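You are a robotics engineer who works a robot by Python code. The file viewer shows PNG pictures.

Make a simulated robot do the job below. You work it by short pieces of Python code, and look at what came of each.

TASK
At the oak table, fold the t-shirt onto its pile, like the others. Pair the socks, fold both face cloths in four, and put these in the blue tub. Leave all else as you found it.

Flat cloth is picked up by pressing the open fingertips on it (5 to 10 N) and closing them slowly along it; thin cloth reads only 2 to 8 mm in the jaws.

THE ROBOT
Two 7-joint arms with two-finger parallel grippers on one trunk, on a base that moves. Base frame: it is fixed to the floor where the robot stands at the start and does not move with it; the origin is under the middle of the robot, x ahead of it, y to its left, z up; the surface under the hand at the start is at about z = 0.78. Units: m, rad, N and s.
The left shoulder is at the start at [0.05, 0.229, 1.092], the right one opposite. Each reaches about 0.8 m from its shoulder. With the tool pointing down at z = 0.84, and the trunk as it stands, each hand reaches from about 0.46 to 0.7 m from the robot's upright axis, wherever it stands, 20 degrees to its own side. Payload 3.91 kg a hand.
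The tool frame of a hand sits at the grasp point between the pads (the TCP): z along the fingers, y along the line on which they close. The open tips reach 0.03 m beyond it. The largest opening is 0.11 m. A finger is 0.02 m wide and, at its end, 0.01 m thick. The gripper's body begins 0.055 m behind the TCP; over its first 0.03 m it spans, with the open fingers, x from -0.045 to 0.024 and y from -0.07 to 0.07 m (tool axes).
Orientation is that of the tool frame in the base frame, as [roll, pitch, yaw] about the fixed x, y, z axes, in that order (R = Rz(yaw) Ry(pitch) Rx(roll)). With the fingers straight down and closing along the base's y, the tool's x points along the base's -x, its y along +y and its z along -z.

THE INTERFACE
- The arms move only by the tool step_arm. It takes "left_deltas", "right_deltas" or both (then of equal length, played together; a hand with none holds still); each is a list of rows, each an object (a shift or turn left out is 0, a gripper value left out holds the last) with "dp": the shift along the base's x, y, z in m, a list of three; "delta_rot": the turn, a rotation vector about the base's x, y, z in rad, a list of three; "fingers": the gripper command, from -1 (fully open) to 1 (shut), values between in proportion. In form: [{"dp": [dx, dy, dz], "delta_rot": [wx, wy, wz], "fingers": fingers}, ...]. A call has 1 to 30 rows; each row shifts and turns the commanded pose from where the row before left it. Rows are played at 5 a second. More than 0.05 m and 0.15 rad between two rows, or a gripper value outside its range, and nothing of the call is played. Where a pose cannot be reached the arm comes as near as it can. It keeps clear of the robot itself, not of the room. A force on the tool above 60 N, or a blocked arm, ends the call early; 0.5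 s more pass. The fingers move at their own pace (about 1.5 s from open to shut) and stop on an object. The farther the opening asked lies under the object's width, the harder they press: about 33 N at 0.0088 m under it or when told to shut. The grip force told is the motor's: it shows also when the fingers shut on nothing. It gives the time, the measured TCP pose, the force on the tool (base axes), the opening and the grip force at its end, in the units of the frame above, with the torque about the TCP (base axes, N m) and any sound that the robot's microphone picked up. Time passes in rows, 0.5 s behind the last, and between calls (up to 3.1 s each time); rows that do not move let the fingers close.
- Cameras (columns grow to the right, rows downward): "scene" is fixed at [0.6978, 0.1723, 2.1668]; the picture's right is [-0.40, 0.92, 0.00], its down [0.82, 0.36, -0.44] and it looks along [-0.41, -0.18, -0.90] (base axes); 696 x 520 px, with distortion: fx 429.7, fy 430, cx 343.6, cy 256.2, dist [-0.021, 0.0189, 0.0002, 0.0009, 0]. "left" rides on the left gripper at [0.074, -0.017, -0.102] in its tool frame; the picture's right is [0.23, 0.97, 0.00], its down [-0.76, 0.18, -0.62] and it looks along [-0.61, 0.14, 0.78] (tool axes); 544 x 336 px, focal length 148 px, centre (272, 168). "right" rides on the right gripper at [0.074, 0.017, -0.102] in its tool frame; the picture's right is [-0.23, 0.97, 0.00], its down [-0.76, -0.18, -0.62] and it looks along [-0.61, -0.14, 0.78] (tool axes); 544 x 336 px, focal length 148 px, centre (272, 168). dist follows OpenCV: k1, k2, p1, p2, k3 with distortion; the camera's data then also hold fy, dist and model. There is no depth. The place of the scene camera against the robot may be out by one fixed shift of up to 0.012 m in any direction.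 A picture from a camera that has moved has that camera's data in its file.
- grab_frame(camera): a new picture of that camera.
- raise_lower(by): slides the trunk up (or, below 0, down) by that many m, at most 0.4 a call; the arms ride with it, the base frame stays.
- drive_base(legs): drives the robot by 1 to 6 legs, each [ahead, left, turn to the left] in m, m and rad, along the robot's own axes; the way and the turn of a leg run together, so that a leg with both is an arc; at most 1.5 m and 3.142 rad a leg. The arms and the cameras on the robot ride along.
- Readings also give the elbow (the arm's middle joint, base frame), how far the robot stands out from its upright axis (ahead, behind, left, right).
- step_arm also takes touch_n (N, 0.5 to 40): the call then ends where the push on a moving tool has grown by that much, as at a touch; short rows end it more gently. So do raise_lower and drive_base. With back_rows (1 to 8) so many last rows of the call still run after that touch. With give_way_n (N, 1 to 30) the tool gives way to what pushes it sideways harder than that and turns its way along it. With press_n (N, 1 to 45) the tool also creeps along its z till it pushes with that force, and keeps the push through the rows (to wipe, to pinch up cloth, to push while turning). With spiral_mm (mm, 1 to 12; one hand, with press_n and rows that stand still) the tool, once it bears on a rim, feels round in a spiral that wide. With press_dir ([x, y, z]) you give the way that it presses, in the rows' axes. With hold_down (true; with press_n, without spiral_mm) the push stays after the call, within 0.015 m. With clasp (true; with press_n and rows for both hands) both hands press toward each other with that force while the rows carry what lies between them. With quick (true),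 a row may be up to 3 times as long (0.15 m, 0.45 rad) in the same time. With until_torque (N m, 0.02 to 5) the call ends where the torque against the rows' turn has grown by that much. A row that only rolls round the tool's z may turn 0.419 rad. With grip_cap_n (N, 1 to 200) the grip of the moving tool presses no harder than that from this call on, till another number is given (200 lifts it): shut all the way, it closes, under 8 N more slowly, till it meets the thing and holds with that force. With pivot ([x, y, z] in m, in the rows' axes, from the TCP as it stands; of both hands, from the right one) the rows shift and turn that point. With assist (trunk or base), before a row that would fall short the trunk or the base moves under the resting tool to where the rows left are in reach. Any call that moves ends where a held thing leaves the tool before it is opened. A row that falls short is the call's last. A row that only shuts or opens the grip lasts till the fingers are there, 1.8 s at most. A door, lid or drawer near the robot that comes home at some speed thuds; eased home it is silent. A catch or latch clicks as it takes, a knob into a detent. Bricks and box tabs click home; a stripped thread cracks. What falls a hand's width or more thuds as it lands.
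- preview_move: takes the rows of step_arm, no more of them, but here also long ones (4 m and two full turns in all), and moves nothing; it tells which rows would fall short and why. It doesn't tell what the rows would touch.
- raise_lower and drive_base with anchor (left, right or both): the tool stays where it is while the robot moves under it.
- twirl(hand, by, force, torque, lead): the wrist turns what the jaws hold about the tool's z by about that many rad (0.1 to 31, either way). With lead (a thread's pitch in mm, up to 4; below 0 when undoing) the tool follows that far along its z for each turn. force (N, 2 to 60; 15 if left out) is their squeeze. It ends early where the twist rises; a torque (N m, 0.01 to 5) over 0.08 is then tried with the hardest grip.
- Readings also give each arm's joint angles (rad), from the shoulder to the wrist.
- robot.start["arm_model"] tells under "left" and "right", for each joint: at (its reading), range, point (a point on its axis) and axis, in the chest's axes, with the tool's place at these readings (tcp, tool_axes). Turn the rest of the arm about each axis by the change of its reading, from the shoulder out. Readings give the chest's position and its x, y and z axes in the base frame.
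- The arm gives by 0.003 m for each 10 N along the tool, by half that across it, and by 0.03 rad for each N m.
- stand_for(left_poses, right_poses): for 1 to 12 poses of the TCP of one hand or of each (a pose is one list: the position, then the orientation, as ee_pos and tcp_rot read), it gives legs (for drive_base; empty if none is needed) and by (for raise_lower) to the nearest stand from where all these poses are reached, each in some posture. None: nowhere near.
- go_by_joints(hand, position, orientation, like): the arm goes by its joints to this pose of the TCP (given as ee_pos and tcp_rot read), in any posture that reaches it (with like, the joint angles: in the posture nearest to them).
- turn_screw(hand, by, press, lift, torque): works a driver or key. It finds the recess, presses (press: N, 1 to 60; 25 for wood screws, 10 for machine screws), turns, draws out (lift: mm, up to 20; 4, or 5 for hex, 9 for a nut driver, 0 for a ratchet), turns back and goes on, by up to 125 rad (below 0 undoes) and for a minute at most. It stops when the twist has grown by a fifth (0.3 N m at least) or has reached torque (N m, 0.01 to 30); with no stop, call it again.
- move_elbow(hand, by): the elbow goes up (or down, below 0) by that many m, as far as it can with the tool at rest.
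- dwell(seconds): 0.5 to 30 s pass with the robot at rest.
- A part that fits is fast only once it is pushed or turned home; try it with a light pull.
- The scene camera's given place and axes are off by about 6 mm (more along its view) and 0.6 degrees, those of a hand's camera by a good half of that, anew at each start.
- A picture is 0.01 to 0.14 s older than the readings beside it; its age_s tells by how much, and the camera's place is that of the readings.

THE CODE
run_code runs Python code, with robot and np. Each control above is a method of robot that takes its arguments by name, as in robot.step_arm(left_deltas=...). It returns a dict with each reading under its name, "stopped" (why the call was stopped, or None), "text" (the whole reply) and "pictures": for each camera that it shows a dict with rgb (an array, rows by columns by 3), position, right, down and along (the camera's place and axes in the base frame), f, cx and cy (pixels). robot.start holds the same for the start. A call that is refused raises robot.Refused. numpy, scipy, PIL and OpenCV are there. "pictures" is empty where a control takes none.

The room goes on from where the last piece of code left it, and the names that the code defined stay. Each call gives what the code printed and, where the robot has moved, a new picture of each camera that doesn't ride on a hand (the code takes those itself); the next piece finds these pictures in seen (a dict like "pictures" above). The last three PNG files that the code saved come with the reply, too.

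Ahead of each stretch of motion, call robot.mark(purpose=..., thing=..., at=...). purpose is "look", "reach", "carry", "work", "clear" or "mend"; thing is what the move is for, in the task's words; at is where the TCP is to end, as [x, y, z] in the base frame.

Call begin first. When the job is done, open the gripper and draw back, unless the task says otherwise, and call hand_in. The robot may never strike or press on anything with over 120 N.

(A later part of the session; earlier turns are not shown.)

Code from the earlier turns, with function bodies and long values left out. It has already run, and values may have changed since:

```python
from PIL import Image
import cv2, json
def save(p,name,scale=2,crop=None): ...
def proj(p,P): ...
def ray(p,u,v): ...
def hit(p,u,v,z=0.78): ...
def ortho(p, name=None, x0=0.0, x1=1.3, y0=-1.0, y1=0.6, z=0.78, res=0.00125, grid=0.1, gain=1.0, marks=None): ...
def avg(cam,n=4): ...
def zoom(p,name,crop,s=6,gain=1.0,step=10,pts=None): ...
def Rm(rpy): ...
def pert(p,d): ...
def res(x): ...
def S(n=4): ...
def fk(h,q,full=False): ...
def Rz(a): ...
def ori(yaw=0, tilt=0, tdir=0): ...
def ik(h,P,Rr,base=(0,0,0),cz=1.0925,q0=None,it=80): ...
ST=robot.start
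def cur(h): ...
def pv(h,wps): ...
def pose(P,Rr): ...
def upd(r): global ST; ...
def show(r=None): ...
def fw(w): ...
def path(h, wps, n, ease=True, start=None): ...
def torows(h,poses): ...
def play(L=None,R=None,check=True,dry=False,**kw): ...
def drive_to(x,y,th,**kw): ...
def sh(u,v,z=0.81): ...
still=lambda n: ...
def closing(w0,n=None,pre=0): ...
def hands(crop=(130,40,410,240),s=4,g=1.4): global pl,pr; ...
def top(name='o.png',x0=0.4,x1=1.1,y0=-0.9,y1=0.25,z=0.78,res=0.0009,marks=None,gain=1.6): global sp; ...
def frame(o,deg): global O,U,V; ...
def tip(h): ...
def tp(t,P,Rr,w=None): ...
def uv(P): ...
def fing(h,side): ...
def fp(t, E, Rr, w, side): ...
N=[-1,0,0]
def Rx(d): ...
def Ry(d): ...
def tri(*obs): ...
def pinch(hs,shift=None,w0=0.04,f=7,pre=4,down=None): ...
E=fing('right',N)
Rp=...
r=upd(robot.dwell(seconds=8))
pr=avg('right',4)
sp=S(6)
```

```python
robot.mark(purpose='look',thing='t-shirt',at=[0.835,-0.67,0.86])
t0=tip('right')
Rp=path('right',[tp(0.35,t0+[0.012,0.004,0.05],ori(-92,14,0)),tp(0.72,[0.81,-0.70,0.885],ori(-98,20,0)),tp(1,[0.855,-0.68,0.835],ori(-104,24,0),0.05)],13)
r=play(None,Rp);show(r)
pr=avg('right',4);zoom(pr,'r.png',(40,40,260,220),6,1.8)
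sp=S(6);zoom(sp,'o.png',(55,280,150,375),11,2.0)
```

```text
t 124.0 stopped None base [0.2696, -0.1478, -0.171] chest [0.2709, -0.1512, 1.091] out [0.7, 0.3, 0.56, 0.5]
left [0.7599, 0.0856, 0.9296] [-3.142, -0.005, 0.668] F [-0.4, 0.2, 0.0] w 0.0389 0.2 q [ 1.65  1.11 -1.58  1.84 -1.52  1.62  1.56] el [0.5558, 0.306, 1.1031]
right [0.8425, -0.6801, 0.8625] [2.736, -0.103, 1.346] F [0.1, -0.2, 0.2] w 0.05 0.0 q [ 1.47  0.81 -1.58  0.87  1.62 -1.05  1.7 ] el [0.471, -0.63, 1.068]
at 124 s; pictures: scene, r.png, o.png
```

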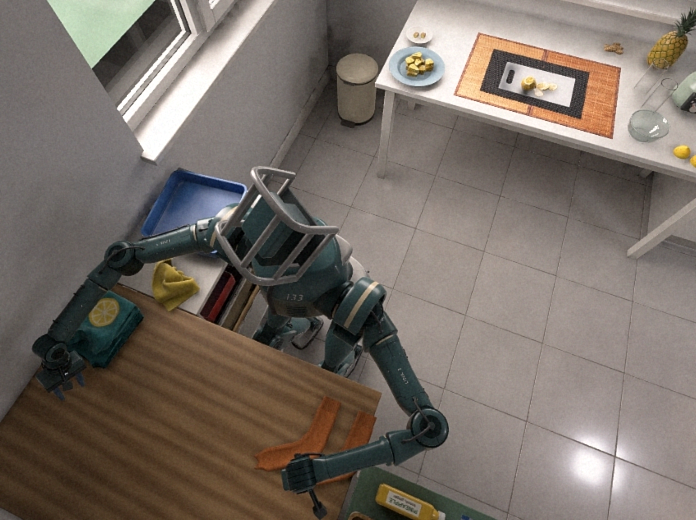

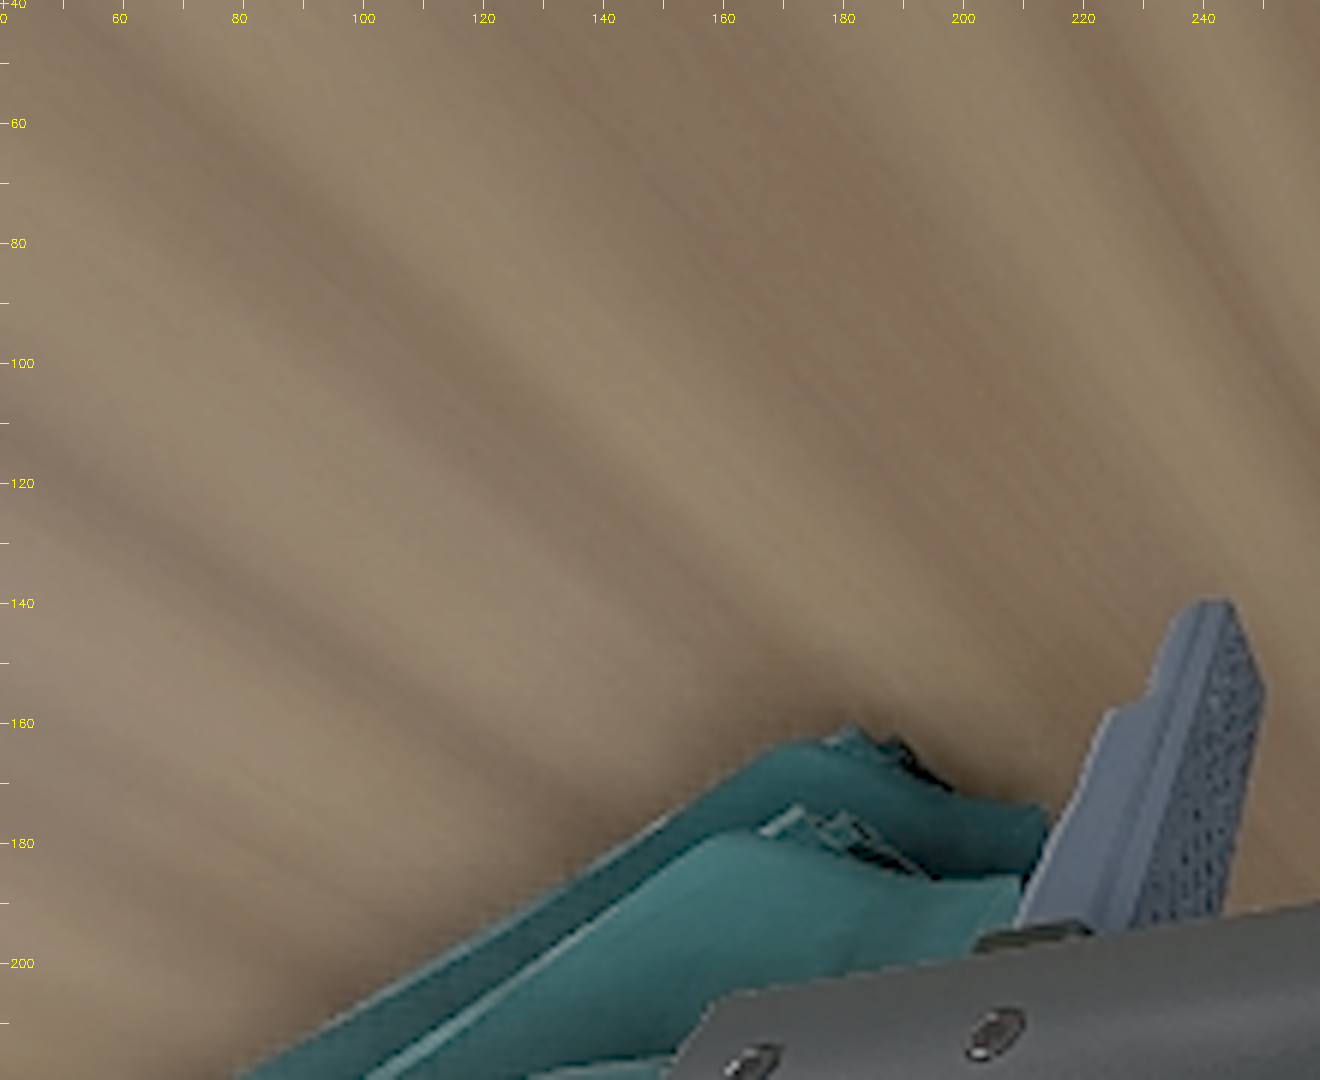

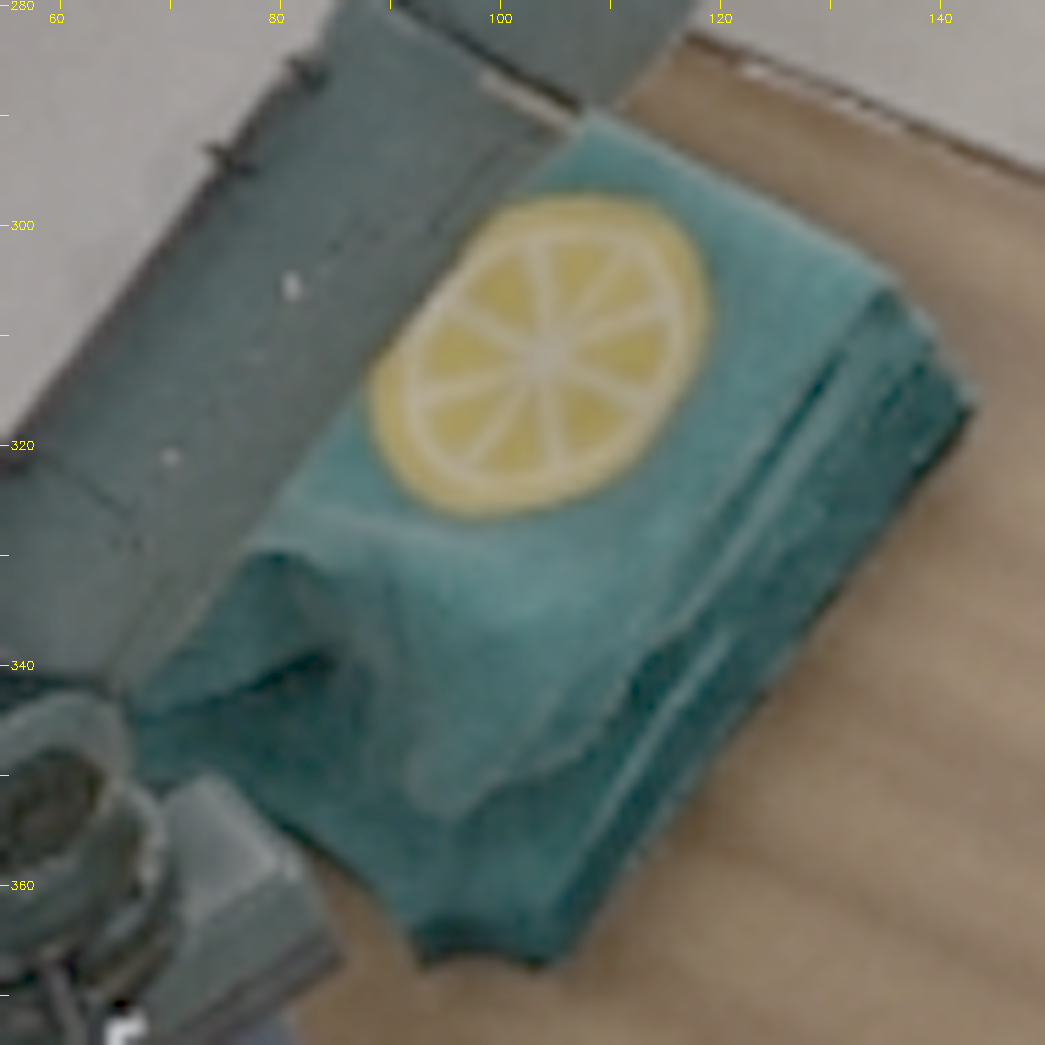

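```python
def camat(h,P,Rr,ref=None):
    ref=ref or avg(h,1);p,r=cur(h);q=dict(ref);M=Rr@r.T
    q['position']=np.array(P)+M@(ref['position']-p)
    for k in('right','down','along'):q[k]=M@ref[k]
    return q
tg=[[0.70,-0.66,0.82],[0.72,-0.74,0.82],[0.72,-0.74,0.87],[0.70,-0.82,0.82],[0.72,-0.80,0.86]]
for T_,o in (([0.86,-0.76,0.83],ori(-104,20,0)),([0.86,-0.78,0.83],ori(-104,20,-20)),([0.86,-0.78,0.82],ori(-90,25,-30)),([0.84,-0.78,0.82],ori(-100,15,-20))):
    _,P,Rr,_=tp(1,T_,o);c=camat('right',P,Rr,pr);print(T_,c['position'].round(3),proj(c,tg).round().tolist(),round(ik('right',P,Rr,(0.271,-0.151,-0.171),q0=ST['right_joint angles'])[0],4))
```

```text
[0.86, -0.76, 0.83] [ 0.848 -0.693  0.966] [[10.0, 154.0], [142.0, 203.0], [112.0, 249.0], [187.0, 246.0], [182.0, 263.0]] 0.0163
[0.86, -0.78, 0.83] [ 0.852 -0.698  0.958] [[-58.0, 140.0], [122.0, 193.0], [89.0, 244.0], [178.0, 234.0], [171.0, 253.0]] 0.0166
[0.86, -0.78, 0.82] [ 0.831 -0.68   0.931] [[-373.0, 51.0], [78.0, 184.0], [33.0, 261.0], [146.0, 232.0], [143.0, 258.0]] 0.0009
[0.84, -0.78, 0.82] [ 0.838 -0.699  0.949] [[-40.0, 96.0], [134.0, 173.0], [98.0, 223.0], [184.0, 222.0], [177.0, 240.0]] 0.018
at 124 s; pictures: none, as the robot has not moved
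```

```python
robot.mark(purpose='look',thing='t-shirt',at=[0.85,-0.775,0.855])
Rp=path('right',[tp(1,[0.862,-0.78,0.828],ori(-90,25,-30),0.05)],6)
r=play(None,Rp);show(r)
pr=avg('right',4)
def revview(p,name,target,f=900,size=(1100,800),gain=1.8):
    # re-aim a pinhole picture at a point, upright
    a=np.array(target)-p['position'];a/=np.linalg.norm(a);rt=np.cross(a,[0,0,1.]);rt/=np.linalg.norm(rt);dn=np.cross(a,rt)
    u,v=np.meshgrid(np.arange(size[0])-size[0]/2,np.arange(size[1])-size[1]/2)
    D=a+u[...,None]*rt/f+v[...,None]*dn/f
    q=proj(p,p['position']+D.reshape(-1,3)).reshape(size[1],size[0],2).astype(np.float32)
    im=cv2.remap(np.asarray(p['rgb']),q[...,0],q[...,1],cv2.INTER_CUBIC)
    Image.fromarray(np.clip(255*(im/255.)**(1/gain),0,255).astype(np.uint8)).save(name)
    return dict(position=p['position'],right=rt,down=dn,along=a,f=f,cx=size[0]/2,cy=size[1]/2)
rv=revview(pr,'r.png',[0.71,-0.735,0.835])
```

```text
PREVIEW right hand would fall short: row 6 (row 6: the arm is stretched; short by 0.003 m and 0.017 rad; the last pose is in reach with the trunk moved by -0.05 m; with assist the robot looks for a place from which the rows are in reach) max step 0.021 0.081
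Traceback (most recent call last):
  File "code47", line 4, in <module>
    r=play(None,Rp);show(r)
  File "code11", line 44, in play
    raise RuntimeError('not in reach')
RuntimeError: not in reach
at 124 s; pictures: scene
```

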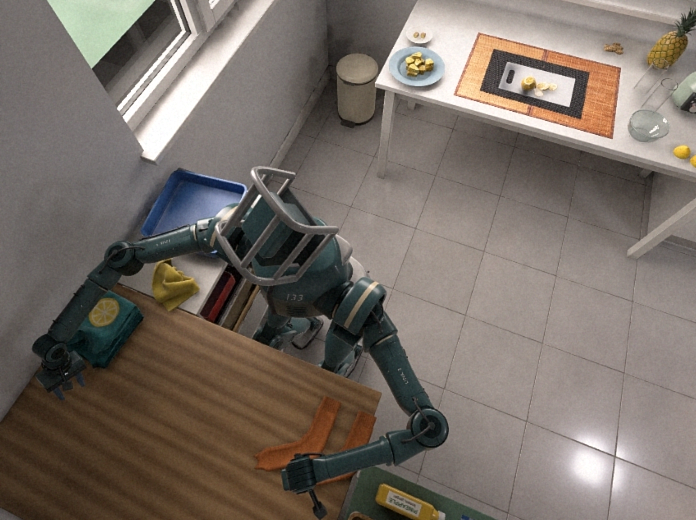

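```python
Rp=path('right',[tp(1,[0.852,-0.775,0.828],ori(-90,26,-30),0.05)],6)
r=play(None,Rp);show(r)
pr=avg('right',4)
def revview(p,name,target,f=900,size=(1100,800),gain=1.8):
    a=np.array(target)-p['position'];a/=np.linalg.norm(a);rt=np.cross(a,[0,0,1.]);rt/=np.linalg.norm(rt);dn=np.cross(a,rt)
    u,v=np.meshgrid(np.arange(size[0])-size[0]/2,np.arange(size[1])-size[1]/2)
    D=a+u[...,None]*rt/f+v[...,None]*dn/f
    q=proj(p,p['position']+D.reshape(-1,3)).reshape(size[1],size[0],2).astype(np.float32)
    im=cv2.remap(np.asarray(p['rgb']),q[...,0],q[...,1],cv2.INTER_CUBIC)
    Image.fromarray(np.clip(255*(im/255.)**(1/gain),0,255).astype(np.uint8)).save(name)
    return dict(position=p['position'],right=rt,down=dn,along=a,f=f,cx=size[0]/2,cy=size[1]/2)
rv=revview(pr,'r.png',[0.71,-0.725,0.835],f=800)
```

```text
t 125.6 stopped None base [0.2696, -0.1478, -0.171] chest [0.271, -0.1512, 1.0909] out [0.71, 0.3, 0.56, 0.55]
left [0.76, 0.0856, 0.9295] [-3.142, -0.005, 0.668] F [-0.4, 0.4, 0.0] w 0.0389 0.0 q [ 1.65  1.11 -1.58  1.84 -1.52  1.62  1.56] el [0.5558, 0.306, 1.1031]
right [0.8411, -0.7685, 0.855] [2.744, 0.219, 1.527] F [0.3, 0.3, 0.1] w 0.05 0.1 q [ 1.46  0.7  -1.59  0.54  1.51 -1.    1.26] el [0.495, -0.61, 1.0621]
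at 126 s; pictures: scene, r.png
```

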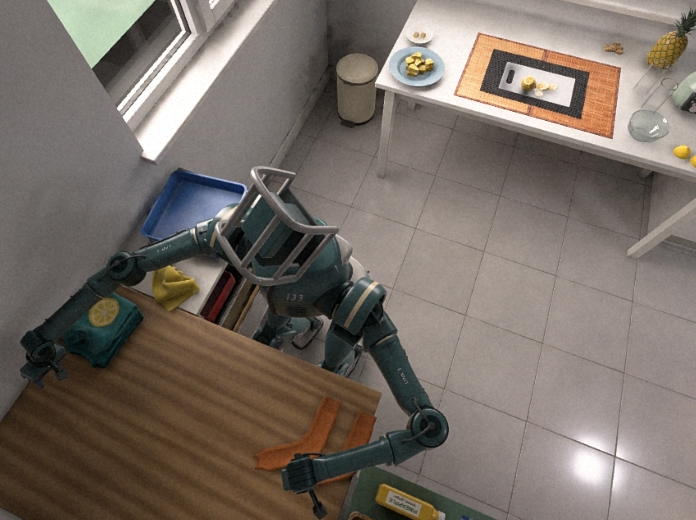

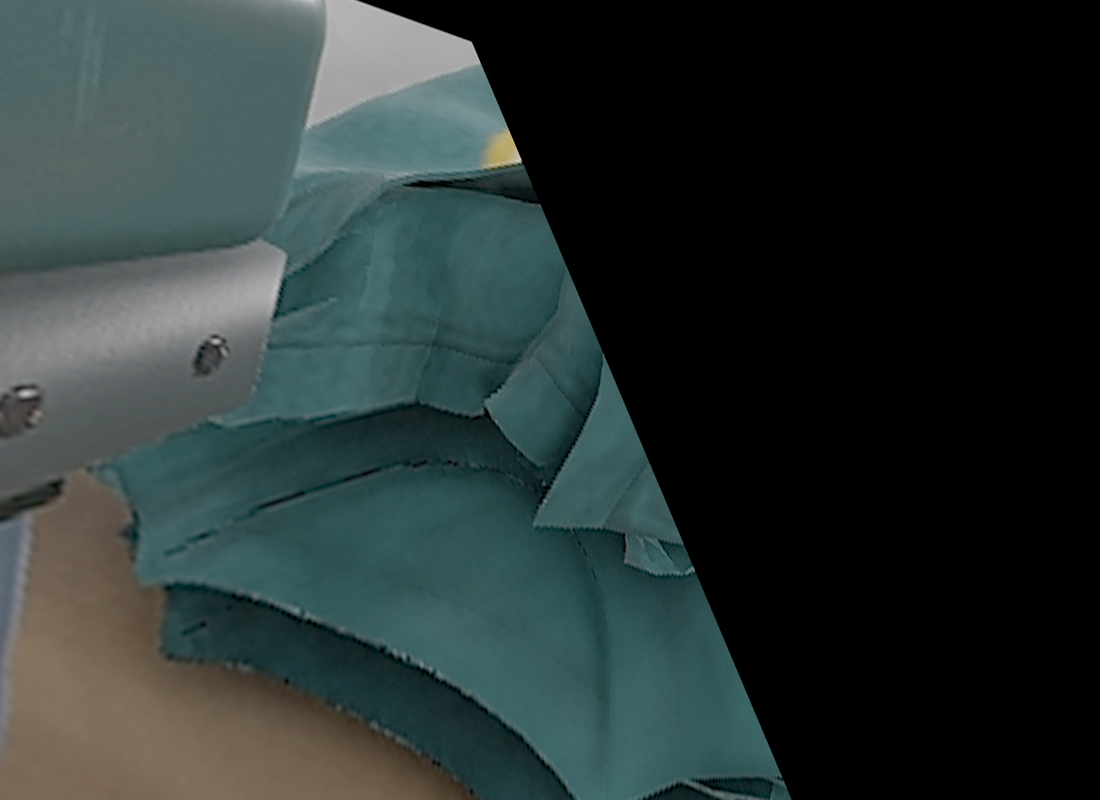

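```python
def hity(p,u,v,y): d=ray(p,u,v);return (p['position']+d*(y-p['position'][1])/d[1]).round(3)
for nm,q in (('band edge',(420,402)),('band edge L',(483,414)),('ridge top',(440,183)),('pile neck inner',(420,463)),('pile neck outer',(410,660))):
    print(nm,[hity(rv,*q,y) for y in(-0.735,-0.745)],hit(rv,*q,0.814).round(3))
for nm,q in (('neck pt',(535,525)),('hem corner',(628,560)),('hem corner2',(690,572)),('fold',(540,465)),('right neck',(215,422))):
    print(nm,[hit(rv,*q,z).round(3) for z in(0.816,0.83,0.845)])
sp=S(8);ortho(sp,'o.png',x0=0.52,x1=0.80,y0=-0.88,y1=-0.60,z=0.835,res=0.0003,gain=2.4,grid=0.02)
```

```text
band edge [array([ 0.739, -0.735,  0.854]), array([ 0.726, -0.745,  0.84 ])] [ 0.701 -0.763  0.814]
band edge L [array([ 0.72 , -0.735,  0.835]), array([ 0.703, -0.745,  0.818])] [ 0.698 -0.748  0.814]
ridge top [array([ 0.727, -0.735,  0.886]), array([ 0.712, -0.745,  0.878])] [ 0.594 -0.821  0.814]
pile neck inner [array([ 0.742, -0.735,  0.842]), array([ 0.729, -0.745,  0.826])] [ 0.719 -0.752  0.814]
pile neck outer [array([ 0.754, -0.735,  0.799]), array([ 0.743, -0.745,  0.776])] [ 0.761 -0.728  0.814]
neck pt [array([ 0.726, -0.721,  0.816]), array([ 0.737, -0.716,  0.83 ]), array([ 0.749, -0.71 ,  0.845])]
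hem corner [array([ 0.727, -0.701,  0.816]), array([ 0.738, -0.698,  0.83 ]), array([ 0.749, -0.695,  0.845])]
hem corner2 [array([ 0.724, -0.689,  0.816]), array([ 0.736, -0.688,  0.83 ]), array([ 0.748, -0.686,  0.845])]
fold [array([ 0.71 , -0.727,  0.816]), array([ 0.723, -0.721,  0.83 ]), array([ 0.737, -0.715,  0.845])]
right neck [array([ 0.728, -0.801,  0.816]), array([ 0.739, -0.787,  0.83 ]), array([ 0.751, -0.771,  0.845])]
at 126 s; pictures: o.png
```

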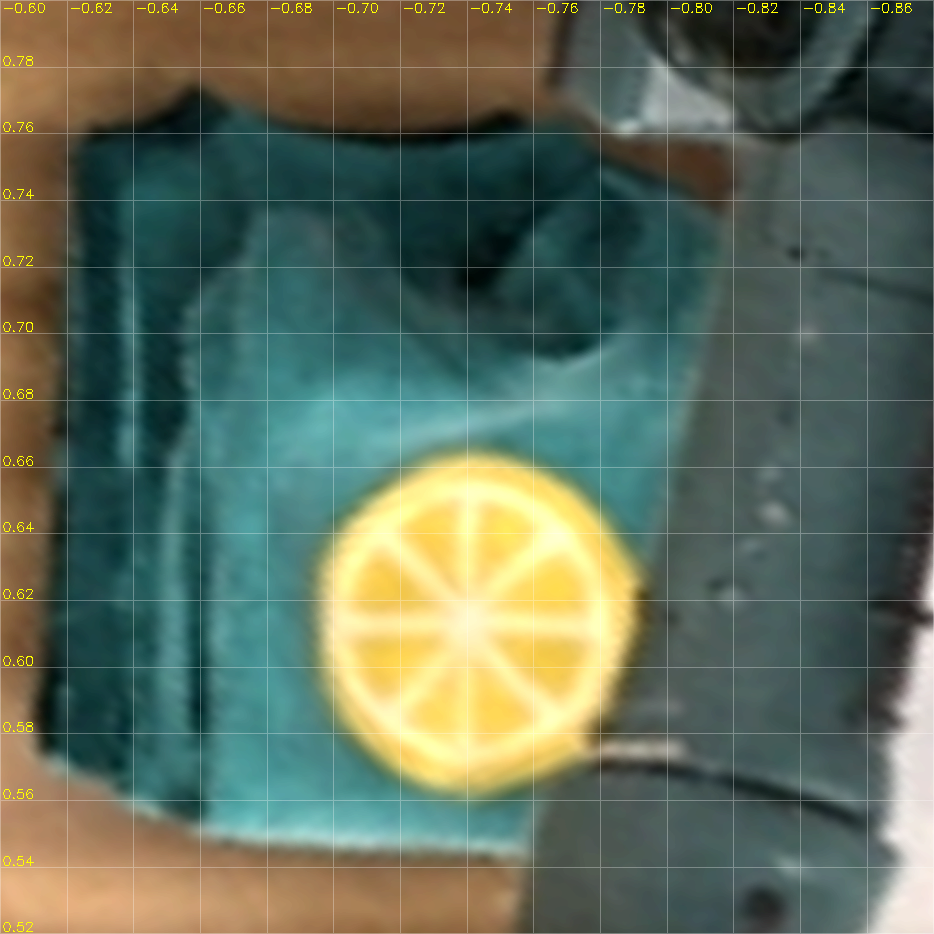

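```python
robot.mark(purpose='mend',thing='t-shirt',at=[0.70,-0.745,0.87])
Rp=path('right',[tp(0.3,[0.82,-0.745,0.875],ori(-66,19,-15),0.035),tp(0.75,[0.73,-0.742,0.898],ori(-14,6,0),0.016),tp(1,[0.708,-0.745,0.882],ori(0,4,0),0.016)],17)
r=play(None,Rp);show(r)
pr=avg('right',3);zoom(pr,'l.png',(130,30,410,220),4.5,1.8)
Rp=path('right',[tp(0.3,[0.703,-0.745,0.866],ori(0,4,0)),tp(0.7,[0.686,-0.745,0.850],ori(0,4,0)),tp(1,[0.681,-0.745,0.838],ori(0,4,0))],8,ease=False)
r=play(None,Rp);show(r)
pr=avg('right',3);zoom(pr,'r.png',(130,30,410,220),4.5,1.8)
sp=S(6);zoom(sp,'o.png',(55,280,150,375),11,2.0)
```

```text
Traceback (most recent call last):
  File "code50", line 4, in <module>
    r=play(None,Rp);show(r)
  File "code11", line 45, in play
    r=upd(robot.step_arm(**a,**kw));WCMD.update(wl)
          ~~~~~~~~~~~~~~^^^^^^^^^^
Refused: row 7 steps farther than a row can; nothing moved
at 126 s; pictures: scene
```

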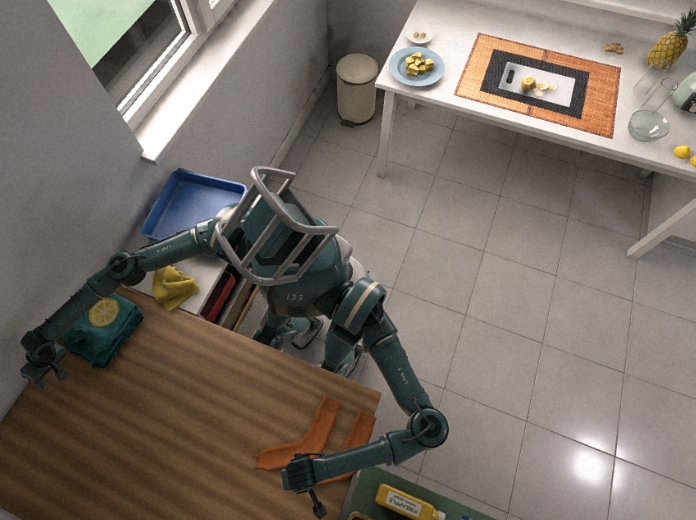

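```python
def move(L=None,R=None,n=6,ease=True,vmax=0.045,**kw):
    while True:
        ps={h:path(h,w,n,ease) for h,w in(('left',L),('right',R)) if w is not None}
        rows=[r for h in ps for r in torows(h,ps[h])[0]]
        if max(np.linalg.norm(r['dp']) for r in rows)<=vmax and max(np.linalg.norm(r['delta_rot']) for r in rows)<=0.147: break
        n+=1
    r=None
    for i in range(0,n,30):
        r=play(ps['left'][i:i+30] if 'left' in ps else None,ps['right'][i:i+30] if 'right' in ps else None,**kw)
        if r is None or r['stopped']: break
    return r
r=move(R=[tp(0.3,[0.82,-0.745,0.875],ori(-64,19,-15),0.035),tp(0.78,[0.735,-0.742,0.898],ori(-18,7,0),0.016),tp(1,[0.708,-0.745,0.882],ori(0,4,0),0.016)],n=15);show(r)
pr=avg('right',3);zoom(pr,'r.png',(130,30,410,220),4.5,1.8,pts=[[0.70,-0.745,0.865]])
sp=S(6);zoom(sp,'o.png',(55,280,150,375),11,2.0)
```

```text
t 129.1 stopped None base [0.2696, -0.1478, -0.171] chest [0.2706, -0.1511, 1.092] out [0.57, 0.3, 0.56, 0.57]
left [0.7599, 0.0856, 0.9296] [-3.142, -0.005, 0.668] F [-0.1, 0.3, 0.1] w 0.0389 0.1 q [ 1.65  1.11 -1.58  1.84 -1.53  1.62  1.56] el [0.5559, 0.3058, 1.1039]
right [0.7057, -0.7455, 0.9116] [3.138, 0.072, -3.142] F [0.0, 0.1, 0.3] w 0.017 0.1 q [ 1.63  1.08 -1.64  1.06  1.62 -1.5  -0.18] el [0.401, -0.672, 1.1002]
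at 129 s; pictures: scene, r.png, o.png
```

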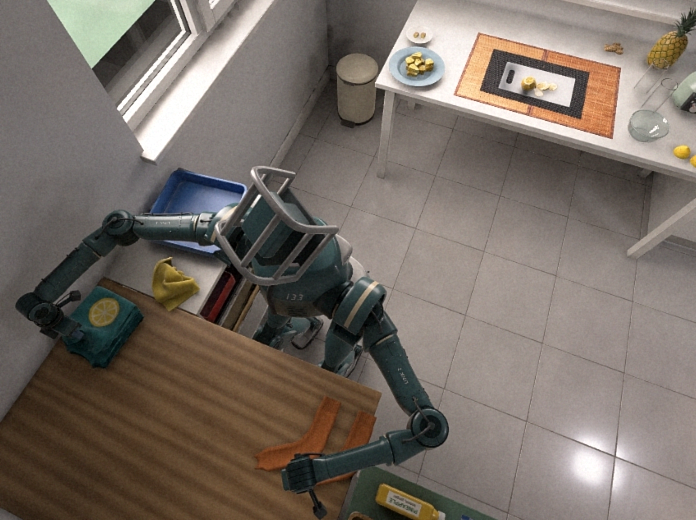

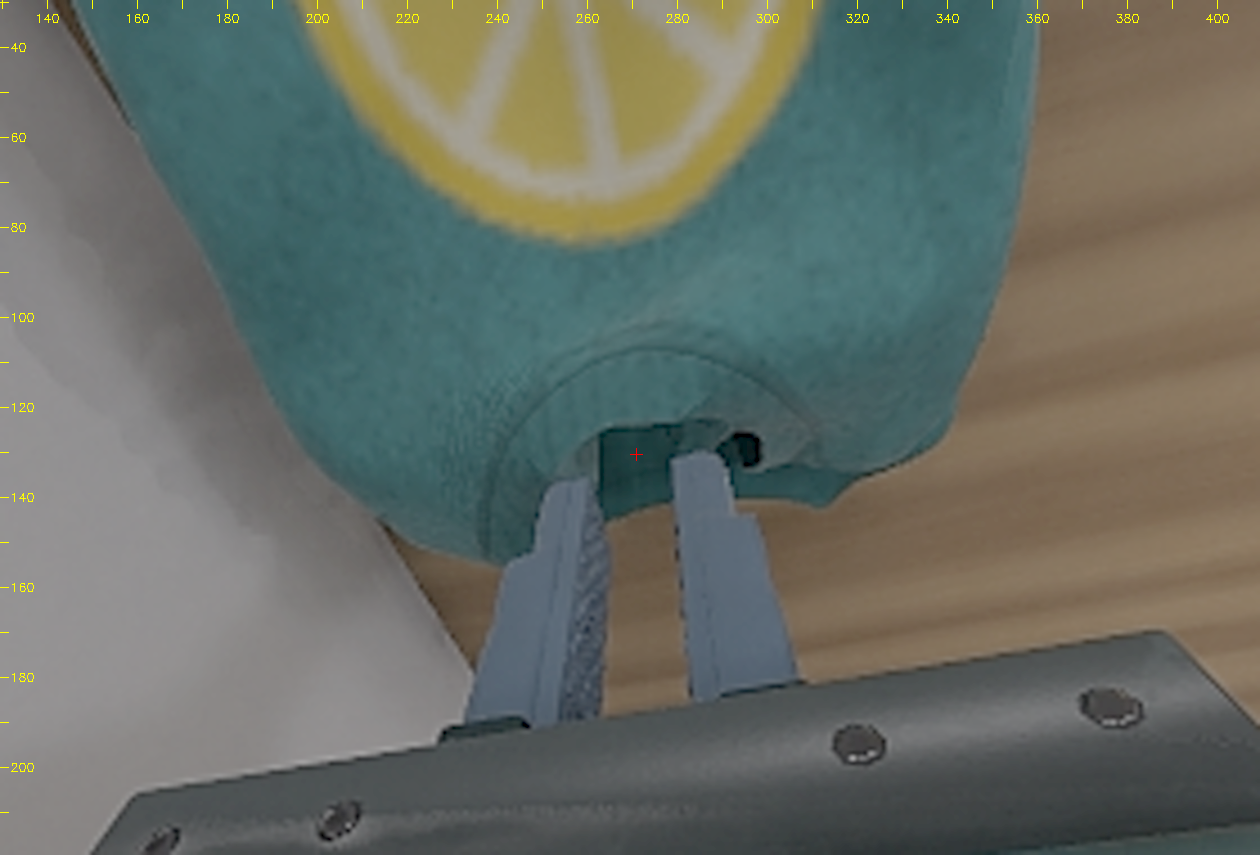

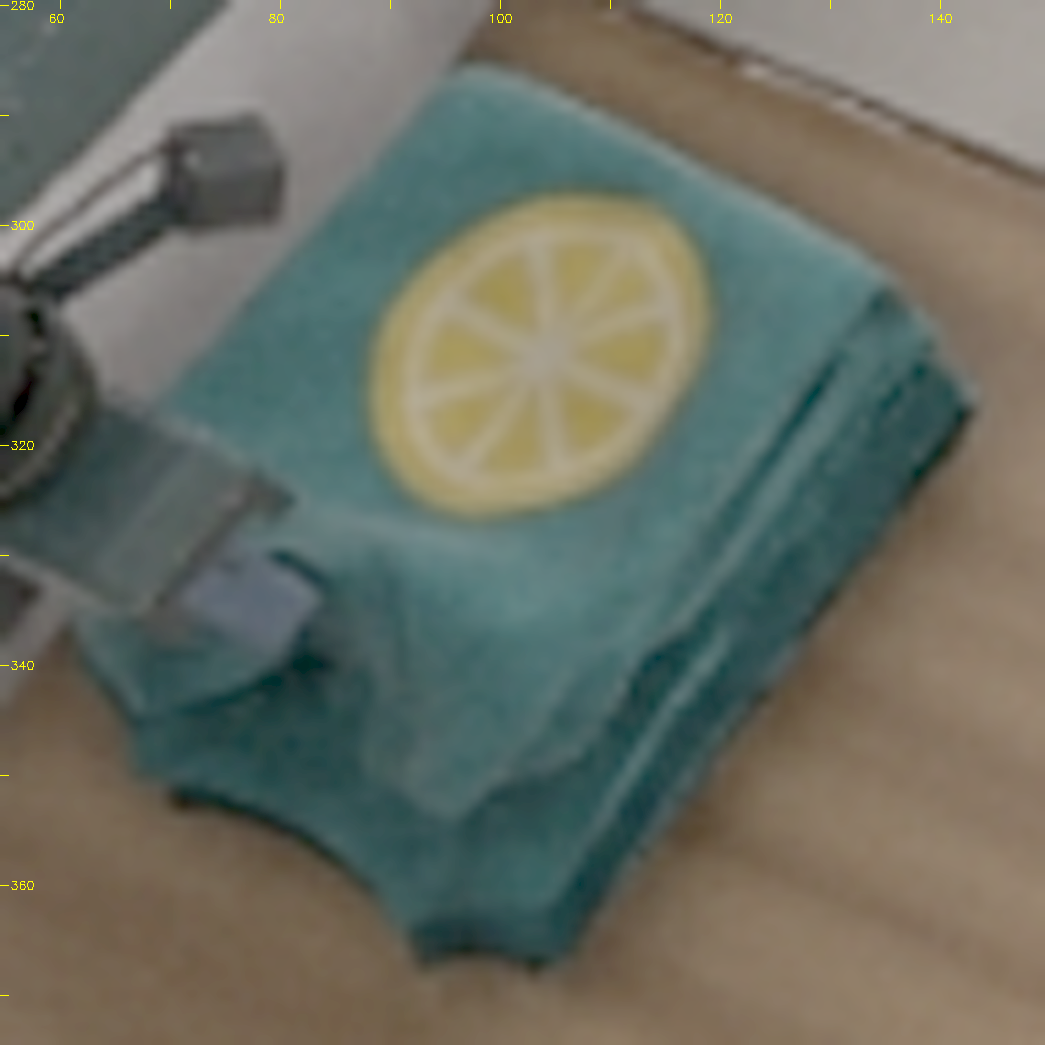

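```python
r=move(R=[tp(0.3,[0.704,-0.743,0.864],ori(0,4,0)),tp(0.7,[0.689,-0.743,0.850],ori(0,4,0)),tp(1,[0.684,-0.743,0.838],ori(0,4,0))],n=8,ease=False);show(r)
pr=avg('right',3);zoom(pr,'r.png',(130,30,410,220),4.5,1.8)
sp=S(6);zoom(sp,'o.png',(55,280,150,375),11,2.0)
```

```text
t 131.2 stopped None base [0.2696, -0.1478, -0.171] chest [0.2706, -0.1507, 1.092] out [0.55, 0.3, 0.56, 0.57]
left [0.7599, 0.0859, 0.9294] [-3.142, -0.005, 0.668] F [-0.1, 0.3, -0.1] w 0.0389 0.0 q [ 1.65  1.11 -1.58  1.84 -1.53  1.62  1.56] el [0.5559, 0.3058, 1.1039]
right [0.6824, -0.7428, 0.8703] [-3.139, 0.07, -3.142] F [1.3, -0.2, 4.0] w 0.0138 0.0 q [ 1.54  1.16 -1.64  1.19  1.6  -1.41 -0.14] el [0.3758, -0.6811, 1.0869]
at 132 s; pictures: scene, r.png, o.png
```

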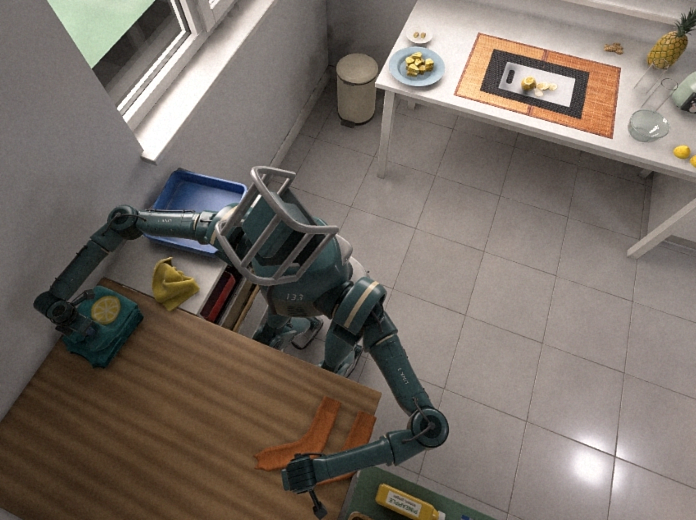

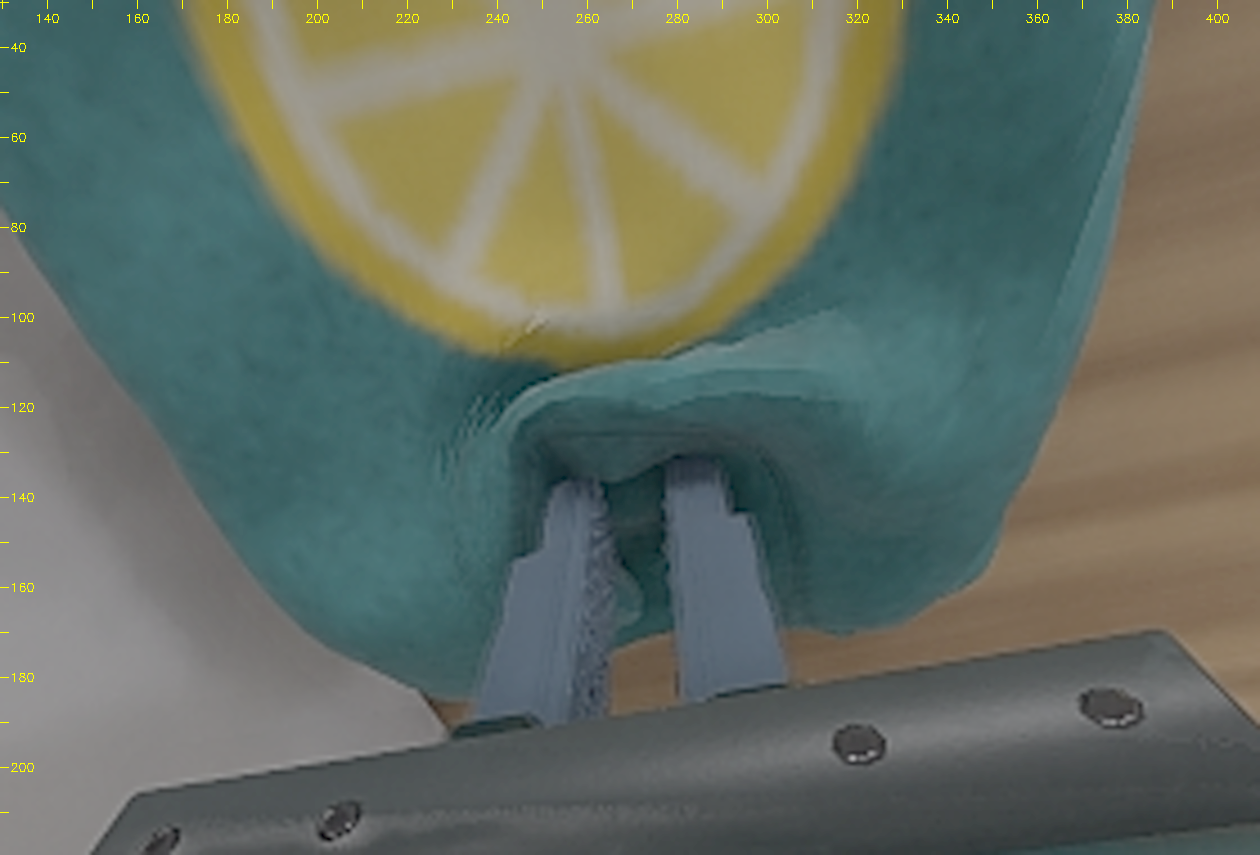

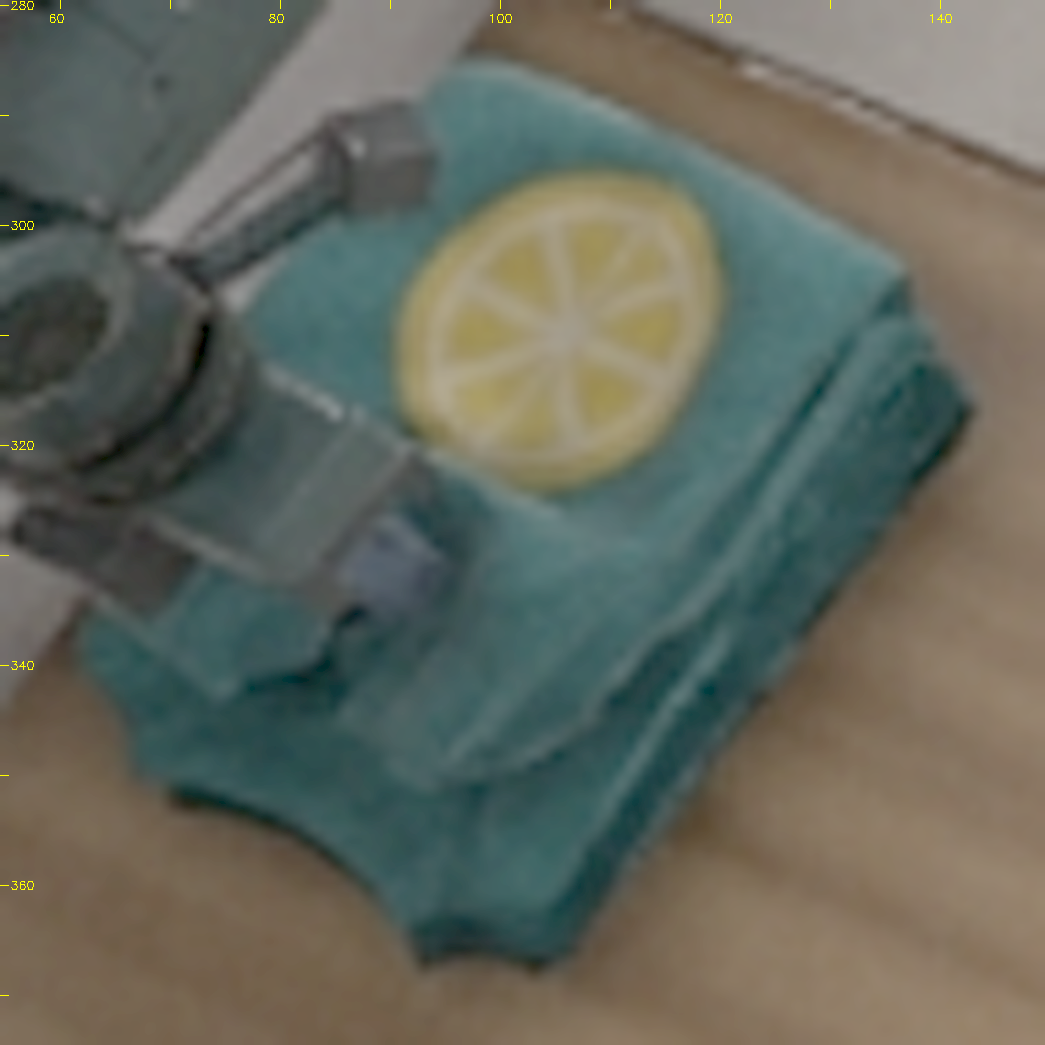

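```python
r=move(R=[tp(0.5,[0.701,-0.743,0.8395],ori(0,4,0)),tp(1,[0.719,-0.743,0.835],ori(0,4,0))],n=8,ease=False);show(r)
pr=avg('right',3);zoom(pr,'r.png',(130,30,410,220),4.5,1.8)
sp=S(6);zoom(sp,'o.png',(55,280,150,375),11,2.0)
```

```text
t 134.6 stopped None base [0.2696, -0.1478, -0.171] chest [0.2707, -0.151, 1.0918] out [0.58, 0.3, 0.56, 0.57]
left [0.76, 0.0856, 0.9296] [-3.142, -0.005, 0.668] F [0.0, 0.3, 0.1] w 0.0389 0.1 q [ 1.65  1.11 -1.58  1.84 -1.53  1.62  1.56] el [0.5559, 0.3058, 1.1039]
right [0.7164, -0.7426, 0.8634] [-3.139, 0.07, -3.142] F [-0.2, 0.0, 0.4] w 0.0163 0.1 q [ 1.55  1.03 -1.68  1.01  1.64 -1.39 -0.19] el [0.414, -0.666, 1.0862]
at 135 s; pictures: scene, r.png, o.png
```

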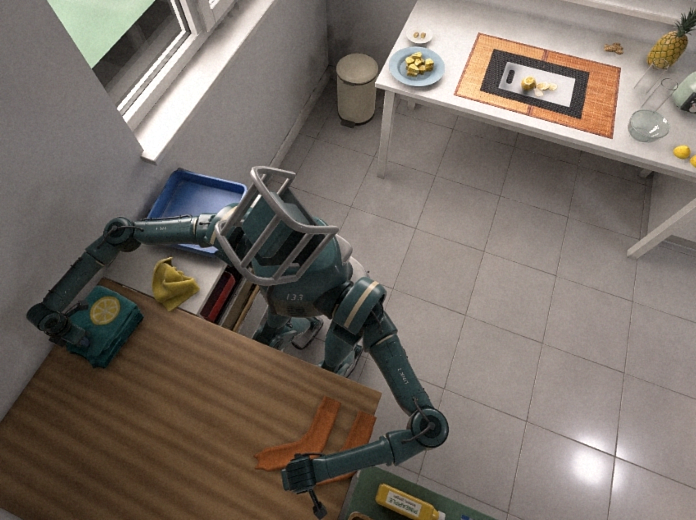

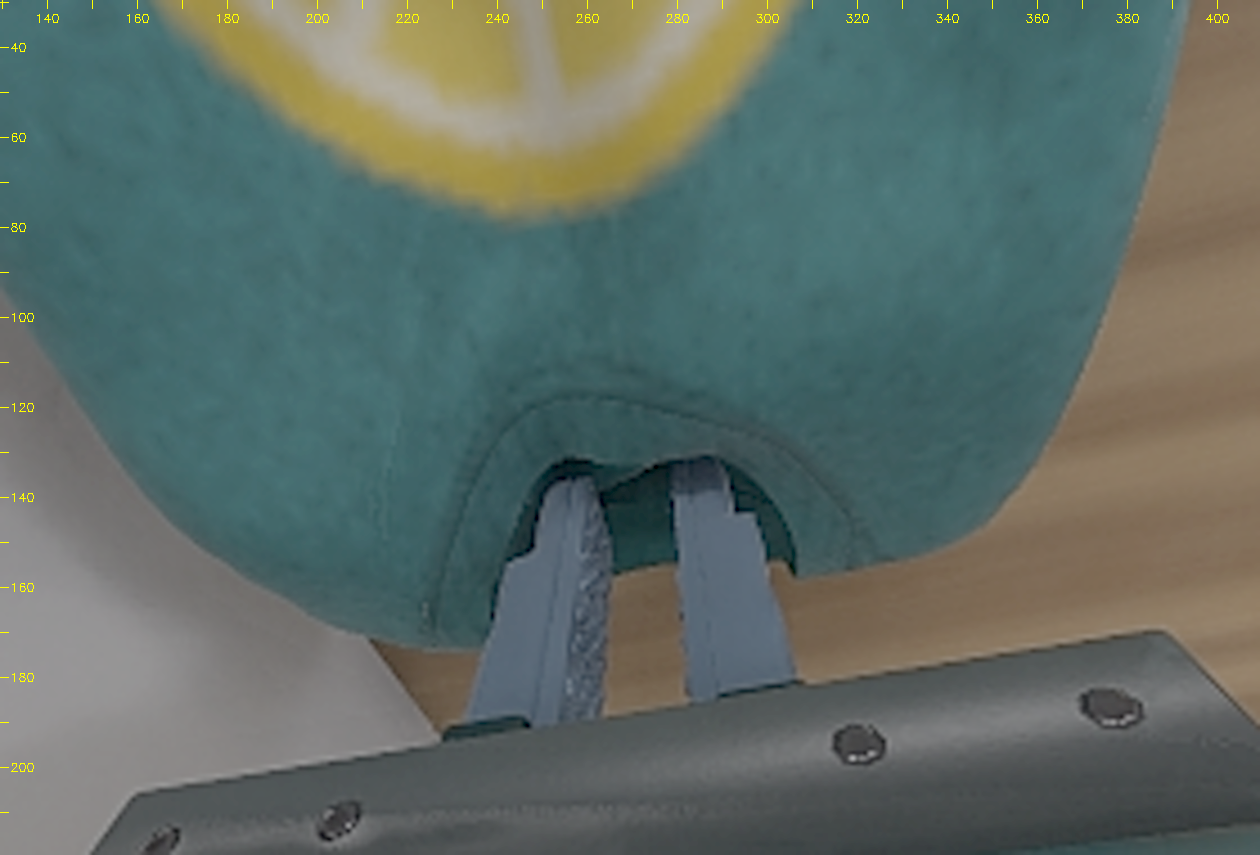

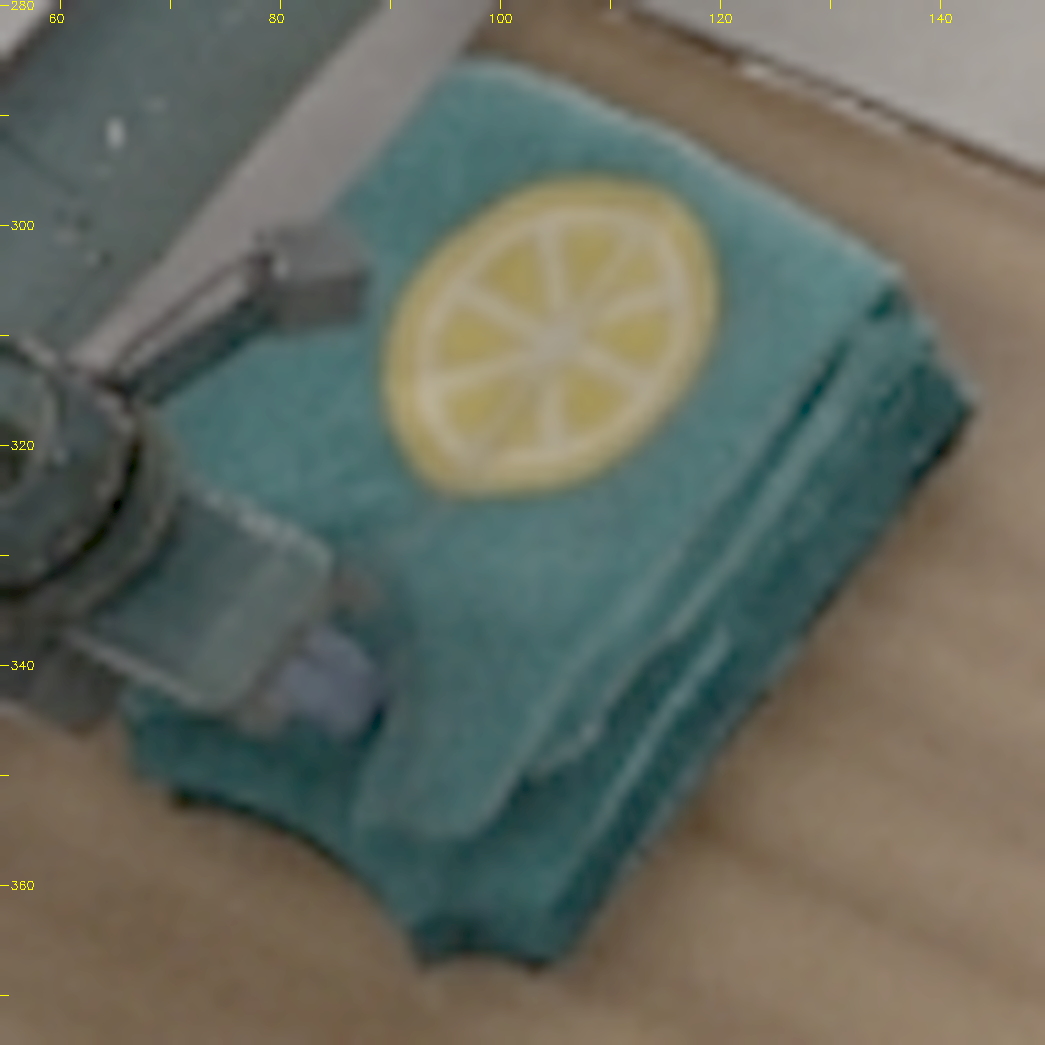

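```python
robot.mark(purpose='look',thing='t-shirt',at=[0.80,-0.73,0.90])
r=move(R=[tp(0.4,[0.745,-0.742,0.852],ori(0,8,0)),tp(1,[0.83,-0.72,0.875],ori(0,20,0))],n=8);show(r)
pr=avg('right',4);zoom(pr,'r.png',(130,0,410,160),4.5,1.8)
ortho(pr,'a.png',x0=0.56,x1=0.80,y0=-0.88,y1=-0.60,z=0.83,res=0.00025,gain=1.9,grid=0.02)
sp=S(6);zoom(sp,'o.png',(55,280,150,375),11,2.0)
```

```text
t 136.7 stopped None base [0.2696, -0.1478, -0.171] chest [0.2706, -0.151, 1.0918] out [0.66, 0.3, 0.56, 0.53]
left [0.7599, 0.0856, 0.9296] [-3.142, -0.005, 0.668] F [-0.2, 0.3, 0.1] w 0.0389 0.2 q [ 1.65  1.11 -1.58  1.84 -1.53  1.62  1.56] el [0.5559, 0.3058, 1.1039]
right [0.8204, -0.7204, 0.9026] [3.136, 0.344, -3.14] F [0.4, -0.2, 0.4] w 0.0165 0.0 q [ 1.54  0.82 -1.55  0.76  1.65 -1.22 -0.25] el [0.4691, -0.6332, 1.0859]
at 137 s; pictures: scene, r.png, a.png, o.png
```

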